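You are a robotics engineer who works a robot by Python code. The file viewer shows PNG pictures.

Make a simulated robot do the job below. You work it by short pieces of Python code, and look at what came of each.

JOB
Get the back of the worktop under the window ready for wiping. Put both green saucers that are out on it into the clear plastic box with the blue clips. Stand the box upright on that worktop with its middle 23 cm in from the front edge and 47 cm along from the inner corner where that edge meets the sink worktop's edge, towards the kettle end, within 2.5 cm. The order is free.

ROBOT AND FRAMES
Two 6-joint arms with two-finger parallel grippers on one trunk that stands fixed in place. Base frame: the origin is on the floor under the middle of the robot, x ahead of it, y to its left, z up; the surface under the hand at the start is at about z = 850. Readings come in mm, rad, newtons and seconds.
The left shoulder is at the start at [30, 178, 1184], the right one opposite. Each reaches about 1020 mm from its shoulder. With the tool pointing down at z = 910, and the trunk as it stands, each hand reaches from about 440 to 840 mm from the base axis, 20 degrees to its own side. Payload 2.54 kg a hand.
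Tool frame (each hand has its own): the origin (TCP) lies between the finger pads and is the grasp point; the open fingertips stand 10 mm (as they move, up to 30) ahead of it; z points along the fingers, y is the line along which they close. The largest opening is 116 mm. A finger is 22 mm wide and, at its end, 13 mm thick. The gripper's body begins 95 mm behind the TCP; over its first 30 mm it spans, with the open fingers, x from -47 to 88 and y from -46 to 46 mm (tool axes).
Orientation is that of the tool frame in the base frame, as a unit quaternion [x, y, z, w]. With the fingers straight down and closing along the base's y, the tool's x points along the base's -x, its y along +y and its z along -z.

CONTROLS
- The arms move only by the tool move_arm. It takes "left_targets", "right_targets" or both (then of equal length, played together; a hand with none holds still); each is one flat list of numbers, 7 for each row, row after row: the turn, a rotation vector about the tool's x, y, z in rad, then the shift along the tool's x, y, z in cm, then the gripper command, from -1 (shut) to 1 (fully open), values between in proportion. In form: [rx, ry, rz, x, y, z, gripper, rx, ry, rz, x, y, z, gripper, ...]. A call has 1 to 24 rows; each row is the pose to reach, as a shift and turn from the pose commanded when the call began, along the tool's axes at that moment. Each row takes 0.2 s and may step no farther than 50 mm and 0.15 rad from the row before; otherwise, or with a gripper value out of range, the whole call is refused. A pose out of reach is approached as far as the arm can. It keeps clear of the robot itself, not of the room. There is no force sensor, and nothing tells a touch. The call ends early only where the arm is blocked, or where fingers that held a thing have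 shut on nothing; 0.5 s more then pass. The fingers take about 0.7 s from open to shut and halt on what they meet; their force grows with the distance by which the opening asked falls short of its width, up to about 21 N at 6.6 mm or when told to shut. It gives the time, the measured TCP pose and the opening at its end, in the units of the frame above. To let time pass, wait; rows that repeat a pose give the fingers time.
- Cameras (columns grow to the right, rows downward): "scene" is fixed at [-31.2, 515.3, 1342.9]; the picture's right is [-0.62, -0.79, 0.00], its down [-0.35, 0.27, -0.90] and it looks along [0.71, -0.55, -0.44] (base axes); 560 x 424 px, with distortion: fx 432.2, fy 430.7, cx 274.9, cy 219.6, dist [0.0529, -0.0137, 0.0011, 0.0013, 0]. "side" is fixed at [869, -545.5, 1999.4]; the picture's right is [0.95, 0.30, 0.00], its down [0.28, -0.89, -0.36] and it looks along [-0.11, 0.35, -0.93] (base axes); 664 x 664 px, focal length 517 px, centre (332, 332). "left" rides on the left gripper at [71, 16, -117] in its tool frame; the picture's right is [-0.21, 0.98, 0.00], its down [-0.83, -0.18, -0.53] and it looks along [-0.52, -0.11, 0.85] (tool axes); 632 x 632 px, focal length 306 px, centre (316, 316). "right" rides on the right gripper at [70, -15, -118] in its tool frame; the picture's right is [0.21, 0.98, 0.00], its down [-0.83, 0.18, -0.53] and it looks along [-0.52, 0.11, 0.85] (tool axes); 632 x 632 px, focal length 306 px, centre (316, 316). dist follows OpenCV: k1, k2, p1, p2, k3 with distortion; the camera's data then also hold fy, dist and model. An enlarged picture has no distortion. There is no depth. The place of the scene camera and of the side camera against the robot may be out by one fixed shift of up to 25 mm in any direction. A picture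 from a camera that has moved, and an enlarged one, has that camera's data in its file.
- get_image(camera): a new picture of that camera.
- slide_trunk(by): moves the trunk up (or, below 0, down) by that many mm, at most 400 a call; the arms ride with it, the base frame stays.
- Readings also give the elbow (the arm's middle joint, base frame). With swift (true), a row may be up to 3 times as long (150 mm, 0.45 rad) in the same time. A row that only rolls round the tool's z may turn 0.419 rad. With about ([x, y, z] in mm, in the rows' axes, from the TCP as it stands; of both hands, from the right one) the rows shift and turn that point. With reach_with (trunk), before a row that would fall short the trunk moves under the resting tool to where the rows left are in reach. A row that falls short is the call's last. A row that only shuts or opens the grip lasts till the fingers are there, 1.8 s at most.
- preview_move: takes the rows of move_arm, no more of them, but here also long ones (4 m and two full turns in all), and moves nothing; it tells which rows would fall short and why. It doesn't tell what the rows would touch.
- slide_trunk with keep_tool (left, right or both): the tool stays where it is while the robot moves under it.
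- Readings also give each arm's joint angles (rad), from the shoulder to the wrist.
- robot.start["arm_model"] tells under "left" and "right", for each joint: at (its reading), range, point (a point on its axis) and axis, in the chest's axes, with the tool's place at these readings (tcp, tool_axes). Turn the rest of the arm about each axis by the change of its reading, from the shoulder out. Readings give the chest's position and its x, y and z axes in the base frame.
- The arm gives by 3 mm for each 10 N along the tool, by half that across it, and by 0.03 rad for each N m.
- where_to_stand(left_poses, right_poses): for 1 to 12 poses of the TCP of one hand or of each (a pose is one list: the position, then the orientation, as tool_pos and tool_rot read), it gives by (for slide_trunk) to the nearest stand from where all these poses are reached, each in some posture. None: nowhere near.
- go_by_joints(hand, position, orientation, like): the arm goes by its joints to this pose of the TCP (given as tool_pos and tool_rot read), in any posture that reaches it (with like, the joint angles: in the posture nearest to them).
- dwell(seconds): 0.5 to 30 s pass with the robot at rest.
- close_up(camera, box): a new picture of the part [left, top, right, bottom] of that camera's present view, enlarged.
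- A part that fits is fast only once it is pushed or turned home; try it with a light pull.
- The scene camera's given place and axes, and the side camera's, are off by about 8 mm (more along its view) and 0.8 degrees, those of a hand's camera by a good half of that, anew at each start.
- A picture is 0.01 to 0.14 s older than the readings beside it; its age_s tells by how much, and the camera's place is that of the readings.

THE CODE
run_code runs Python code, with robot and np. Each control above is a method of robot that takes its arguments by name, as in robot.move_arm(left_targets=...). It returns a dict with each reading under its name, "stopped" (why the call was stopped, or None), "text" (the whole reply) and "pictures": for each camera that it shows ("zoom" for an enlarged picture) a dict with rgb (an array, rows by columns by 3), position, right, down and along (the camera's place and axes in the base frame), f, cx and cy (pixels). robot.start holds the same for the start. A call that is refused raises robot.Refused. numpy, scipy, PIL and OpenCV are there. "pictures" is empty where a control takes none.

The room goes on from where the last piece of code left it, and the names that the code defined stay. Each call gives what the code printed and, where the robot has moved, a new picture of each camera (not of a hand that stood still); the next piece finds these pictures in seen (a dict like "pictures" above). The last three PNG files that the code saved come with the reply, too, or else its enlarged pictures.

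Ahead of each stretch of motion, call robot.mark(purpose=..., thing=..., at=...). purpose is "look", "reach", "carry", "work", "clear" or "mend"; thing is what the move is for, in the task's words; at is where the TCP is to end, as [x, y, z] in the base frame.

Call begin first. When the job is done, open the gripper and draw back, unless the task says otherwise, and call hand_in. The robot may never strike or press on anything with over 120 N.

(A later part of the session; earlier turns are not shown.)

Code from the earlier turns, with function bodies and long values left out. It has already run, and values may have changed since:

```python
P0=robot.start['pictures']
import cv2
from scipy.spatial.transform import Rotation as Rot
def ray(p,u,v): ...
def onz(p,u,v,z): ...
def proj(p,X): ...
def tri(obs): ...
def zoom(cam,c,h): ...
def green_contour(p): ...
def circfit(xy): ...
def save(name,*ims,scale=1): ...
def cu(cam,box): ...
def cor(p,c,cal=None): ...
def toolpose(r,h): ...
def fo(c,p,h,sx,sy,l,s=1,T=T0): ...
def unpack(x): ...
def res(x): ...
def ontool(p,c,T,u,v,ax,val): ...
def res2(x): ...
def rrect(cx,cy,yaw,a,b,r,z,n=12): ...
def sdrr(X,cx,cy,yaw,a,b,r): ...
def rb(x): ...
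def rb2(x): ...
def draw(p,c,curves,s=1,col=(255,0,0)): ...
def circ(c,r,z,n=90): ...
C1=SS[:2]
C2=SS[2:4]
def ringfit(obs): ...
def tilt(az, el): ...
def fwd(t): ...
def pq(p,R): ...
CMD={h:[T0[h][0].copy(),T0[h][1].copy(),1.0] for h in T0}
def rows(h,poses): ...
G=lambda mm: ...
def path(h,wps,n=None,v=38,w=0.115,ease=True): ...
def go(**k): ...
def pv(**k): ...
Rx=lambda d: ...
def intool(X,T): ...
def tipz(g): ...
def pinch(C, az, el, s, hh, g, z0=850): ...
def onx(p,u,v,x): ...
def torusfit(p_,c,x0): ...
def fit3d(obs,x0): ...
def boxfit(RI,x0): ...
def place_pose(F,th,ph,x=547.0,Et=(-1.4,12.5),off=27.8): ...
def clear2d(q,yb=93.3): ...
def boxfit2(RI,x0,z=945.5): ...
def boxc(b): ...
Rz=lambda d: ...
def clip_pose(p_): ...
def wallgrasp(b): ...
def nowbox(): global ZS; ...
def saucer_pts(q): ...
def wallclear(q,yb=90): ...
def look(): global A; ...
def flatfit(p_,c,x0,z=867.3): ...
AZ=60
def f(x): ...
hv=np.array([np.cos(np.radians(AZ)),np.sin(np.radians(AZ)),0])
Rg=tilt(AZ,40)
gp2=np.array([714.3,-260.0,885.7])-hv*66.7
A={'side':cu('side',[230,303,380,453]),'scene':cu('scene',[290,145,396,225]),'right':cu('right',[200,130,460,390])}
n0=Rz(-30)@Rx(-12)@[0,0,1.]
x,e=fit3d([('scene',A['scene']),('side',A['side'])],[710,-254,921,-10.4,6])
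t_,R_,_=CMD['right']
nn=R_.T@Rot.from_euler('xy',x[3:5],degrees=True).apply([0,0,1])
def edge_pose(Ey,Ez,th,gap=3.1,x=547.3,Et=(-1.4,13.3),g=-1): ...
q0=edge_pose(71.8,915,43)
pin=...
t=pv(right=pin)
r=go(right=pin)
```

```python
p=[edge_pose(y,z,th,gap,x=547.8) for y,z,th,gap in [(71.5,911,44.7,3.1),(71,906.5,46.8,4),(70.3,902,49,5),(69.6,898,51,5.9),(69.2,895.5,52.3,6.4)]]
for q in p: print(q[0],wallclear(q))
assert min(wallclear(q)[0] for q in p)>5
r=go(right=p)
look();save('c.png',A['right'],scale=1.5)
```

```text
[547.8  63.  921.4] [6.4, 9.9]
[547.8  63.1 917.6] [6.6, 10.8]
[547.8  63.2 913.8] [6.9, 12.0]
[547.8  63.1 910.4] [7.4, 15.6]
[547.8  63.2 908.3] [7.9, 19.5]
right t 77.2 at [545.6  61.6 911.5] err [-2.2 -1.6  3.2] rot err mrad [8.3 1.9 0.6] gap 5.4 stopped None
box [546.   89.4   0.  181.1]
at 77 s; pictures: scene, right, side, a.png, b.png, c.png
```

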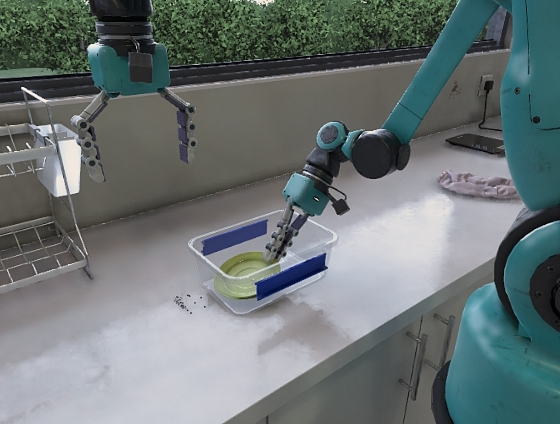

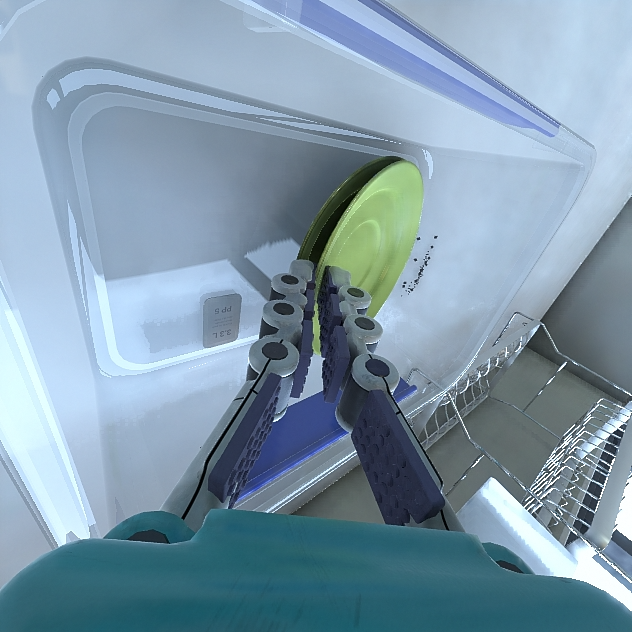

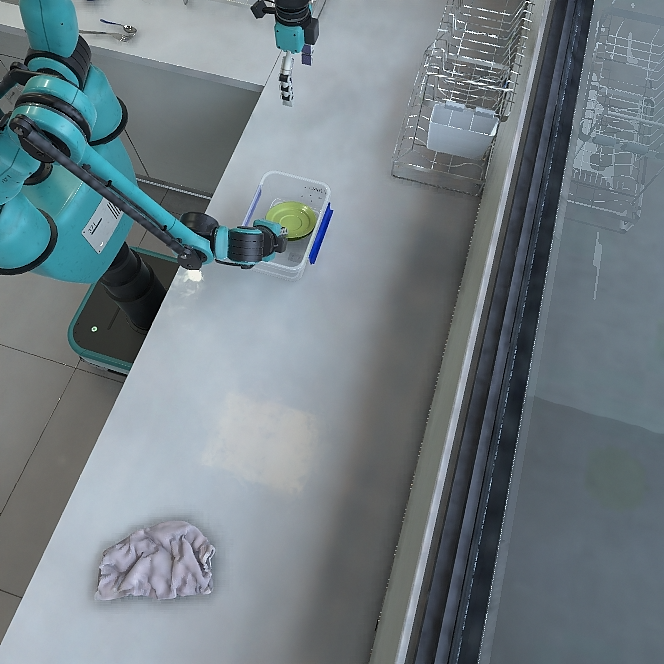

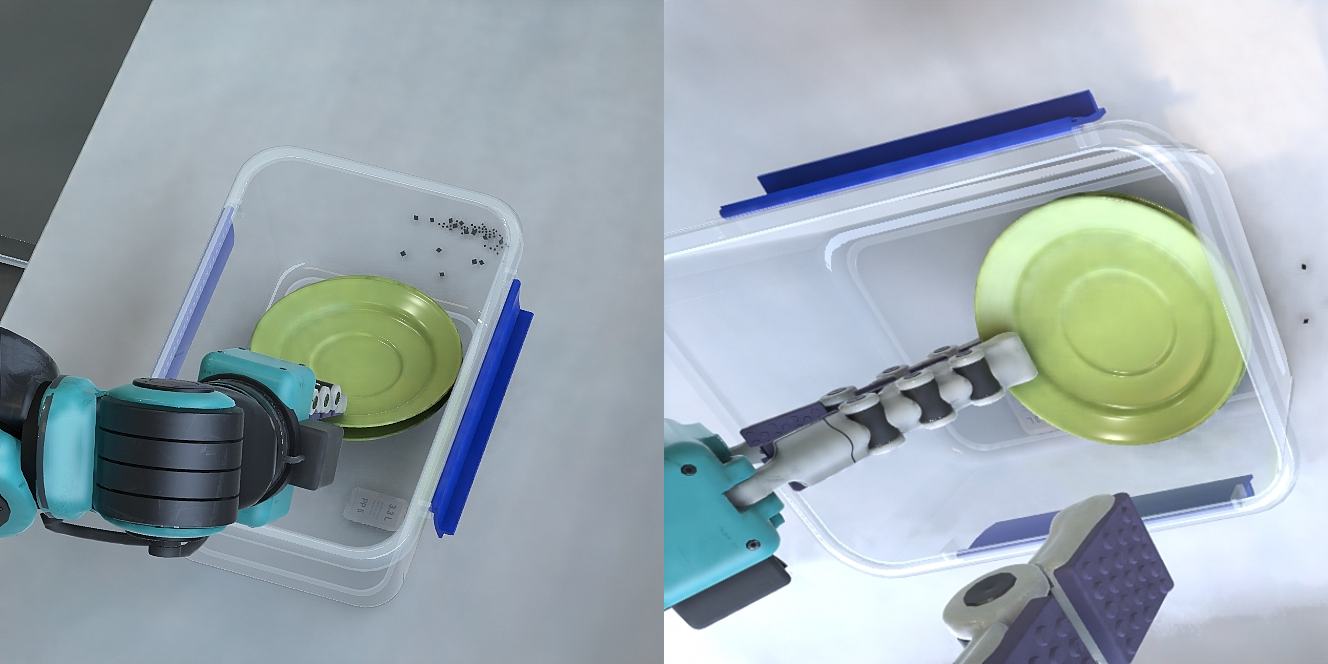

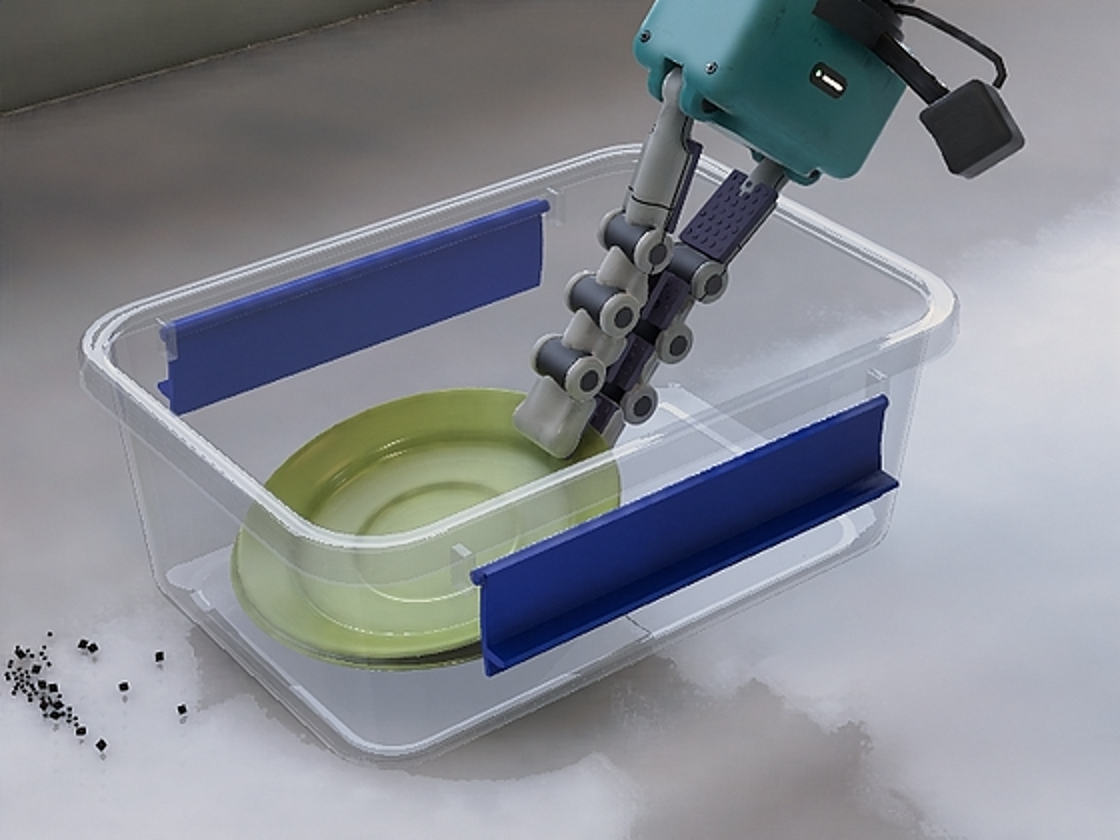

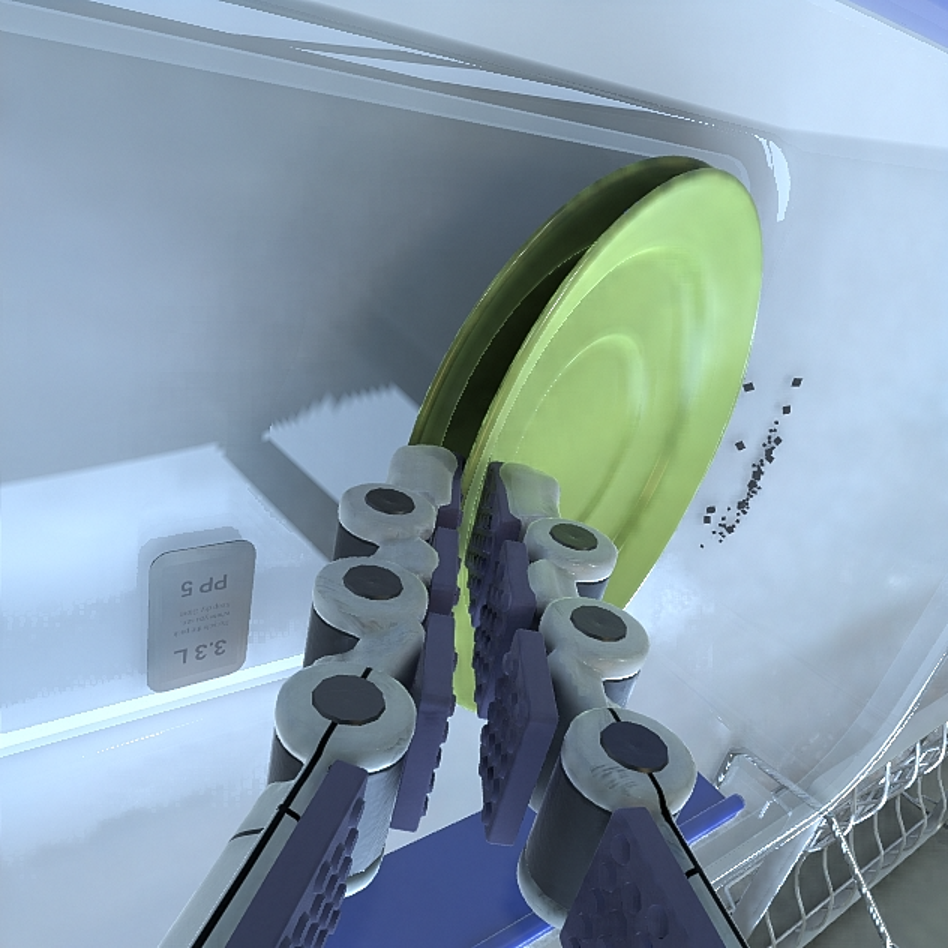

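```python
t_,R_,_=CMD['right'];parkR=np.array([520,-200,1150.])
robot.mark(purpose='clear',thing='green saucer (the far one)',at=[float(v) for v in parkR])
p=[(t_,R_,G(12.5)),(t_+[0,0,-1.5],tilt(90,53),G(16.5)),(t_+[0,0,-2.5],tilt(90,53.6),G(21)),(t_+[0,-0.5,-2.5],tilt(90,54),G(26)),(t_+[0,-1.5,-2.5],tilt(90,54.3),G(31))]
for q in p: print(wallclear(q)[0],end=' ')
r=go(right=p)
look();save('c.png',A['right'],scale=1.5)
```

```text
7.9 7.8 8.0 8.5 8.4 right t 78.8 at [547.2  62.1 907.1] err [-0.6  0.4  1.3] rot err mrad [ 5.2  0.6 -1.9] gap 30.9 stopped None
box [546.   89.6   0.  181.5]
at 79 s; pictures: scene, right, side, a.png, b.png, c.png
```

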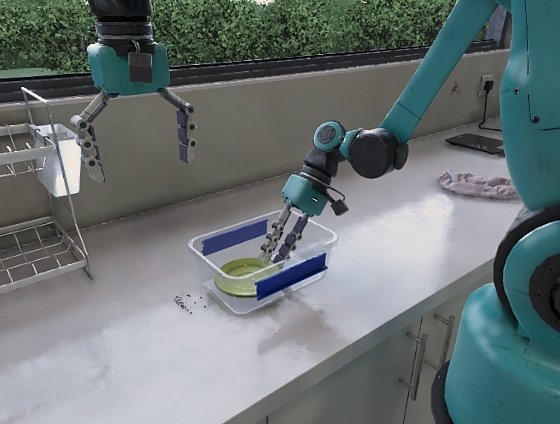

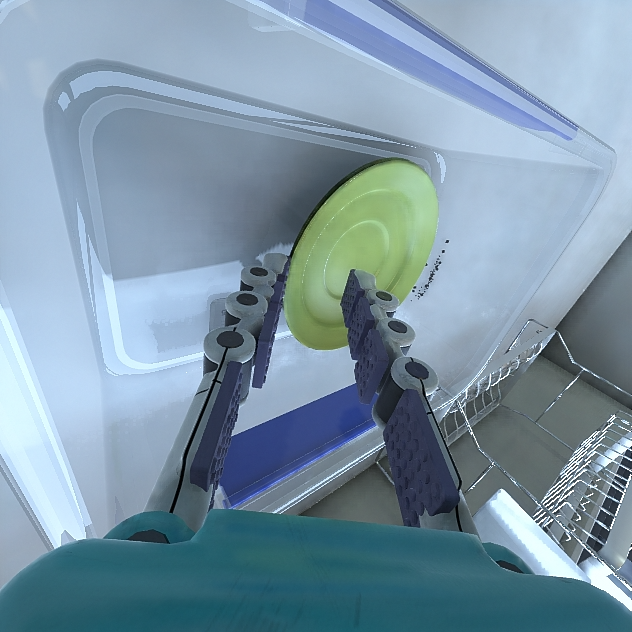

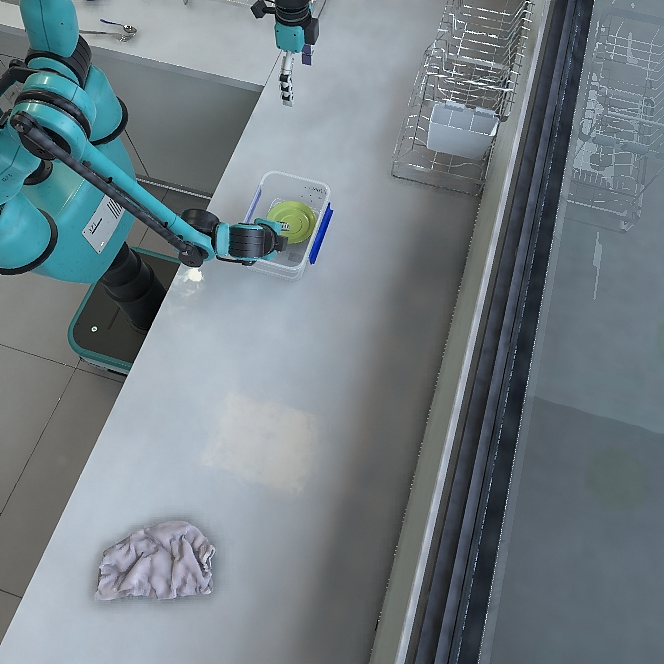

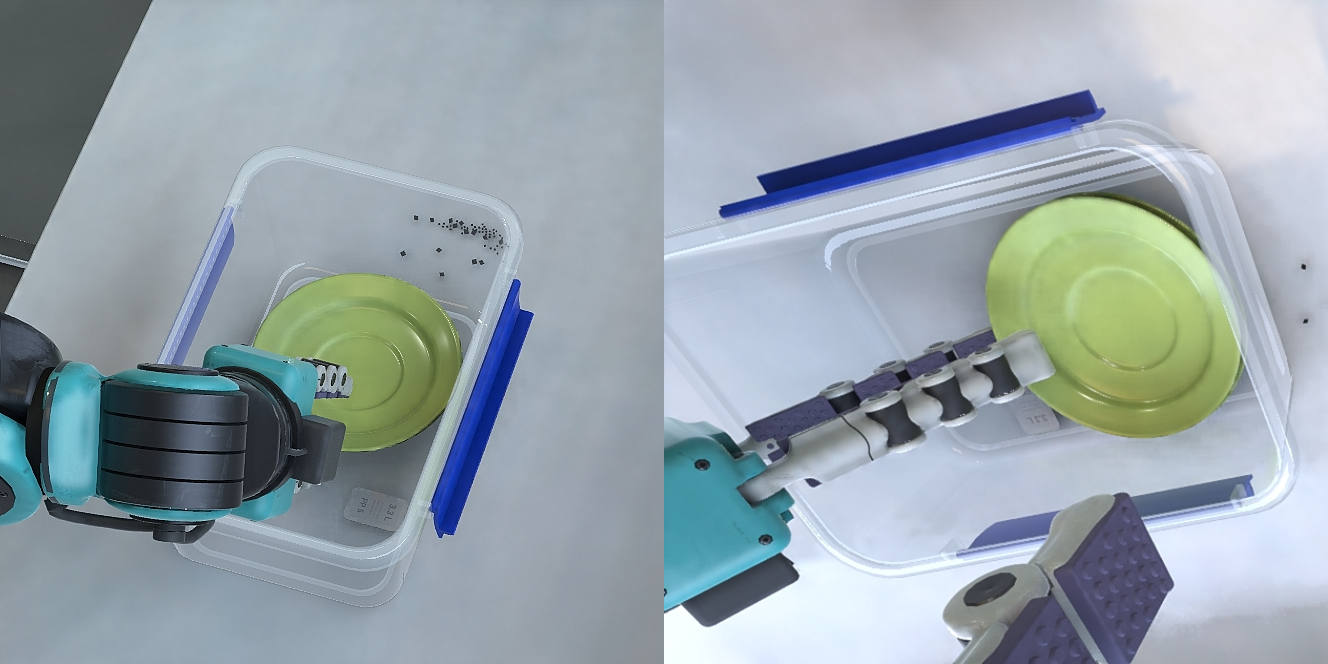

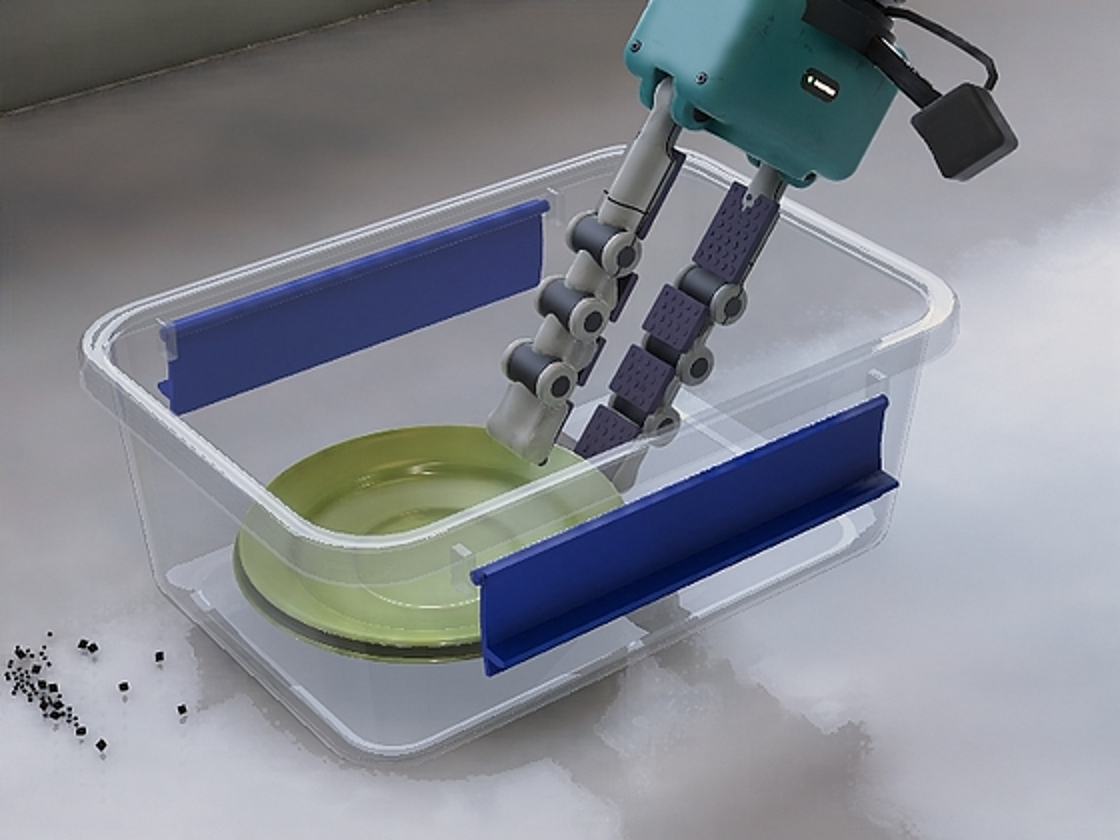

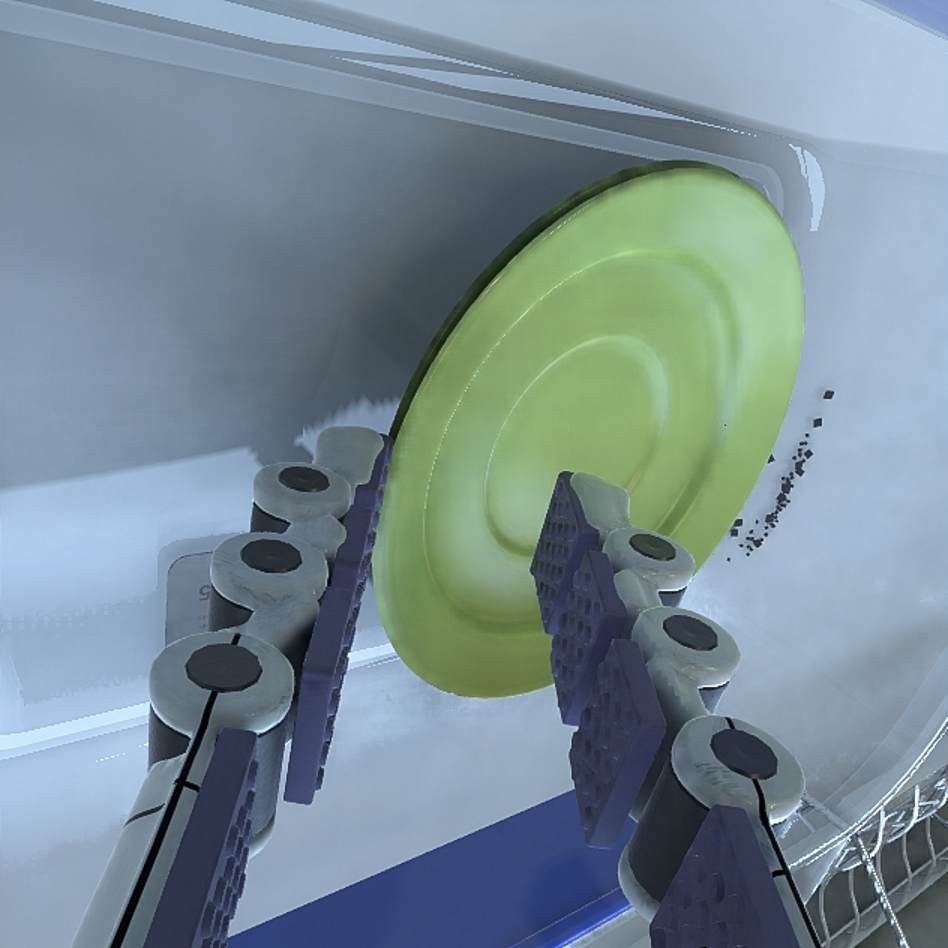

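```python
t_,R_,_=CMD['right'];parkR=np.array([530,-150,1130.])
robot.mark(purpose='clear',thing='green saucer (the far one)',at=[float(v) for v in parkR])
p=path('right',[(t_-R_[:,2]*18+[0,-1.5,0],tilt(90,56),G(31)),([547,18,1000],tilt(90,63),G(31)),([543,-25,1055],tilt(90,71),G(50)),(parkR,tilt(90,88),1.0)],v=32)
print([wallclear(q)[0] for q in p]);t=pv(right=p);print(t)
assert t.startswith('every')
r=go(right=p)
look();b=nowbox()
print('in from front edge',b[0]-316.8,'along from corner',563.3-b[1])
fs=robot.get_image(camera='side')['pictures']['side']
save('a.png',draw(ZS,'side',boxc([546.8,93.3,0])[:1]),cv2.resize(draw(A['left'],'left',boxc([546.8,93.3,0])[:1]),(664,664)))
save('c.png',P0['side'],fs)
```

```text
[12.4, 22.4, 35.6, 42.9, 52.1, 59.2, 58.9, 51.5, 47.3, 46.0, 54.2, 67.6, 76.3]
every row is in reach
right t 82.1 at [ 528.5 -149.1 1131.1] err [-1.5  0.9  1.1] rot err mrad [-0.9  4.   2.1] gap 115.6 stopped None
box [546.   89.6   0.  180.8]
in from front edge 229.16046 along from corner 473.73102
at 82 s; pictures: scene, right, side, b.png, a.png, c.png
```

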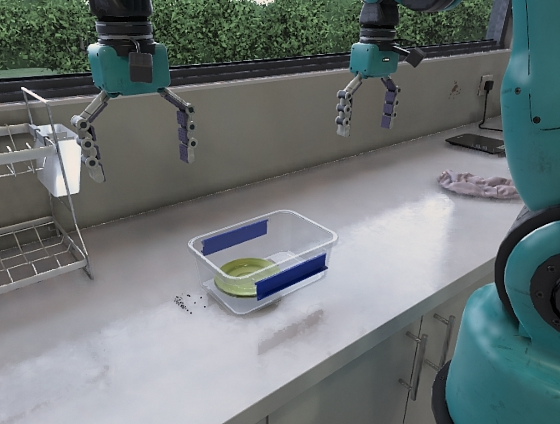

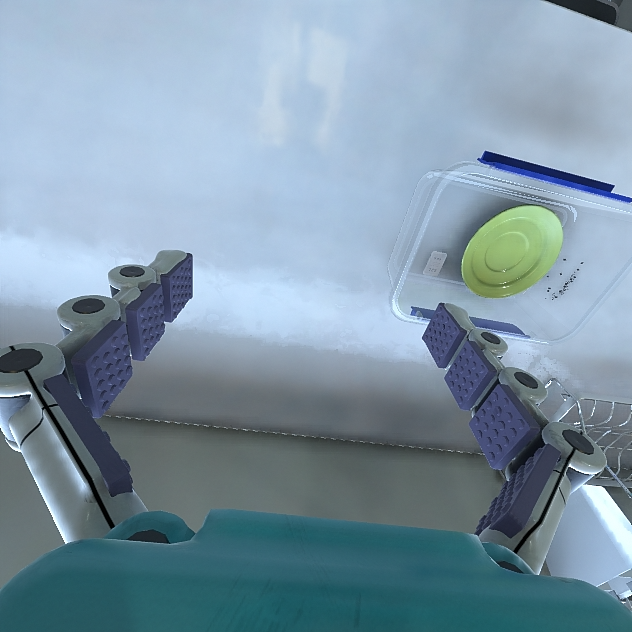

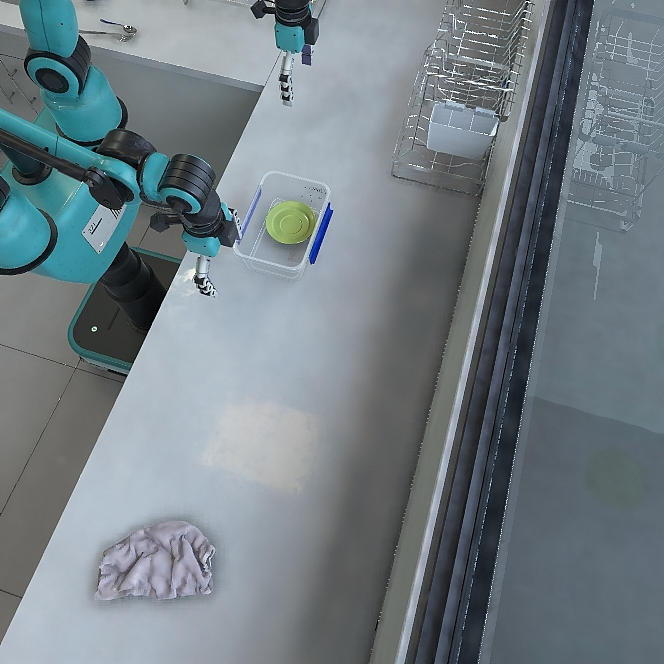

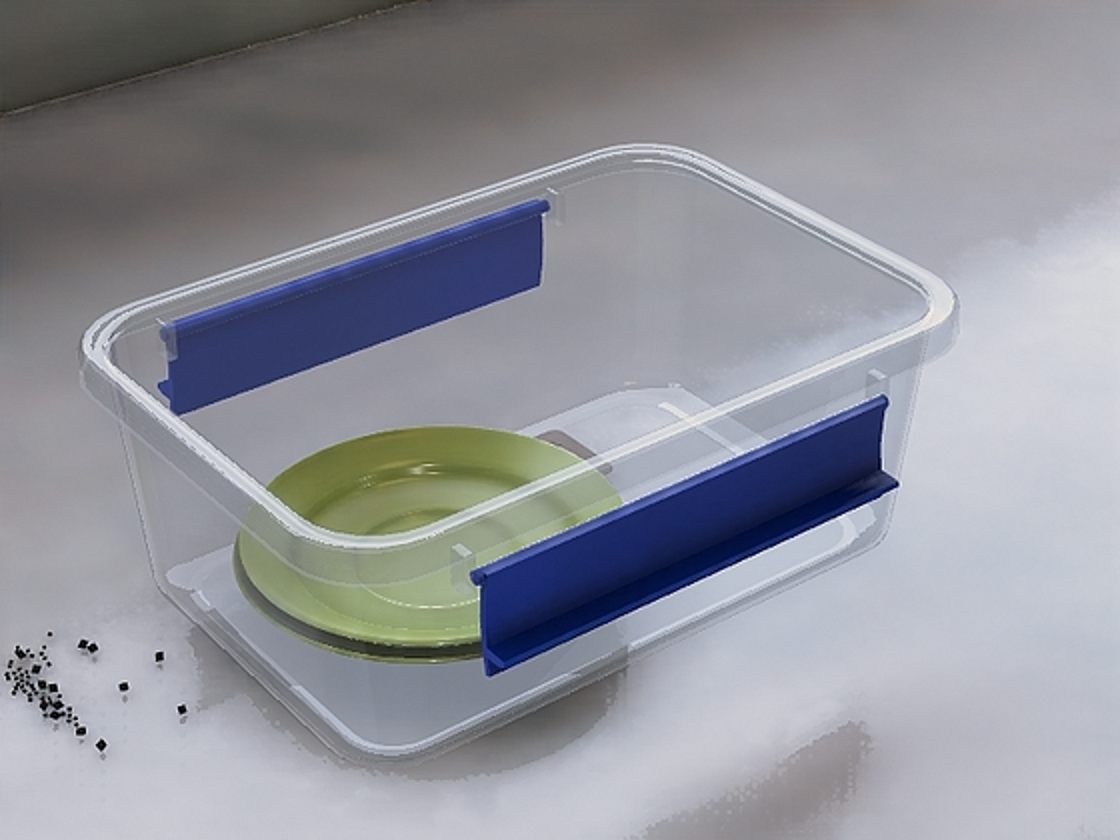

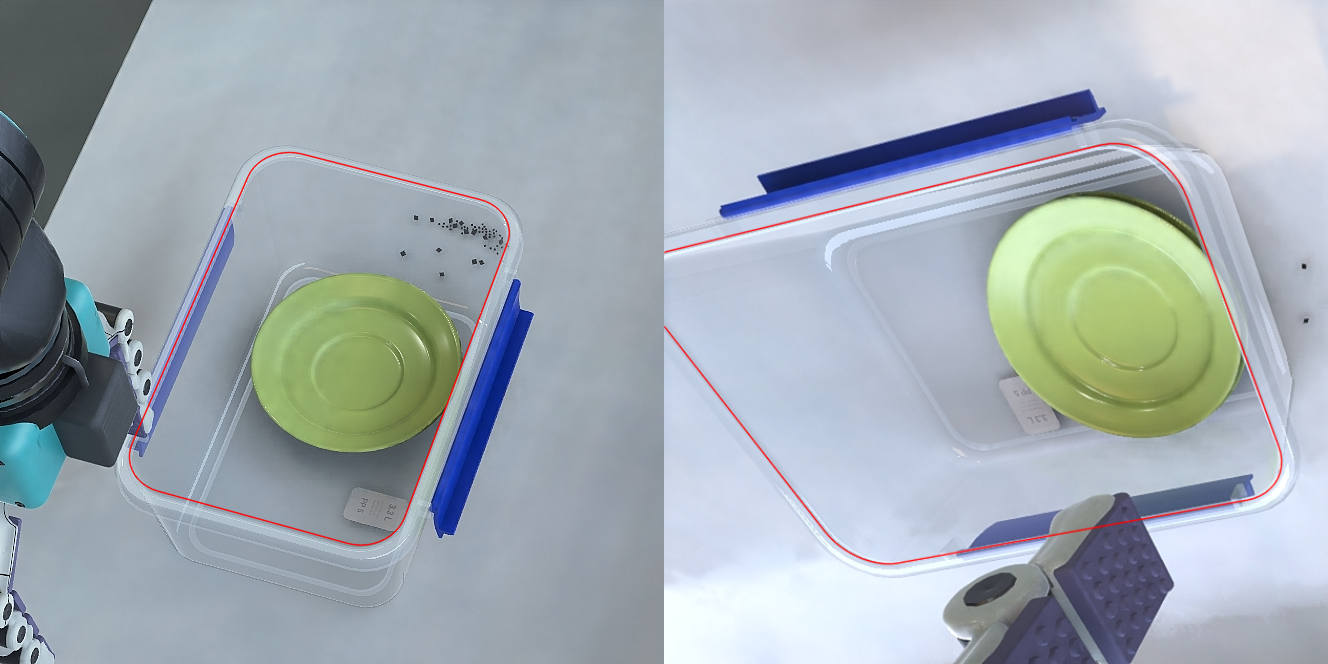

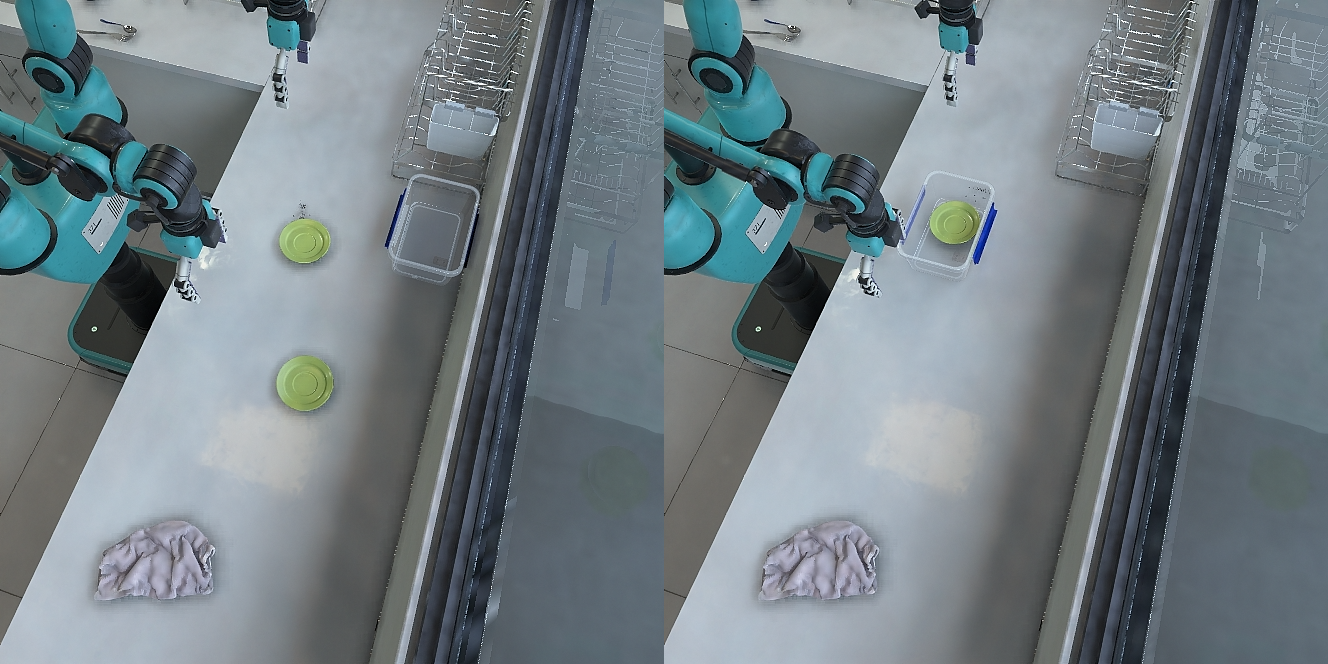

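Request:
hand_in()

```text
Handed in.
```

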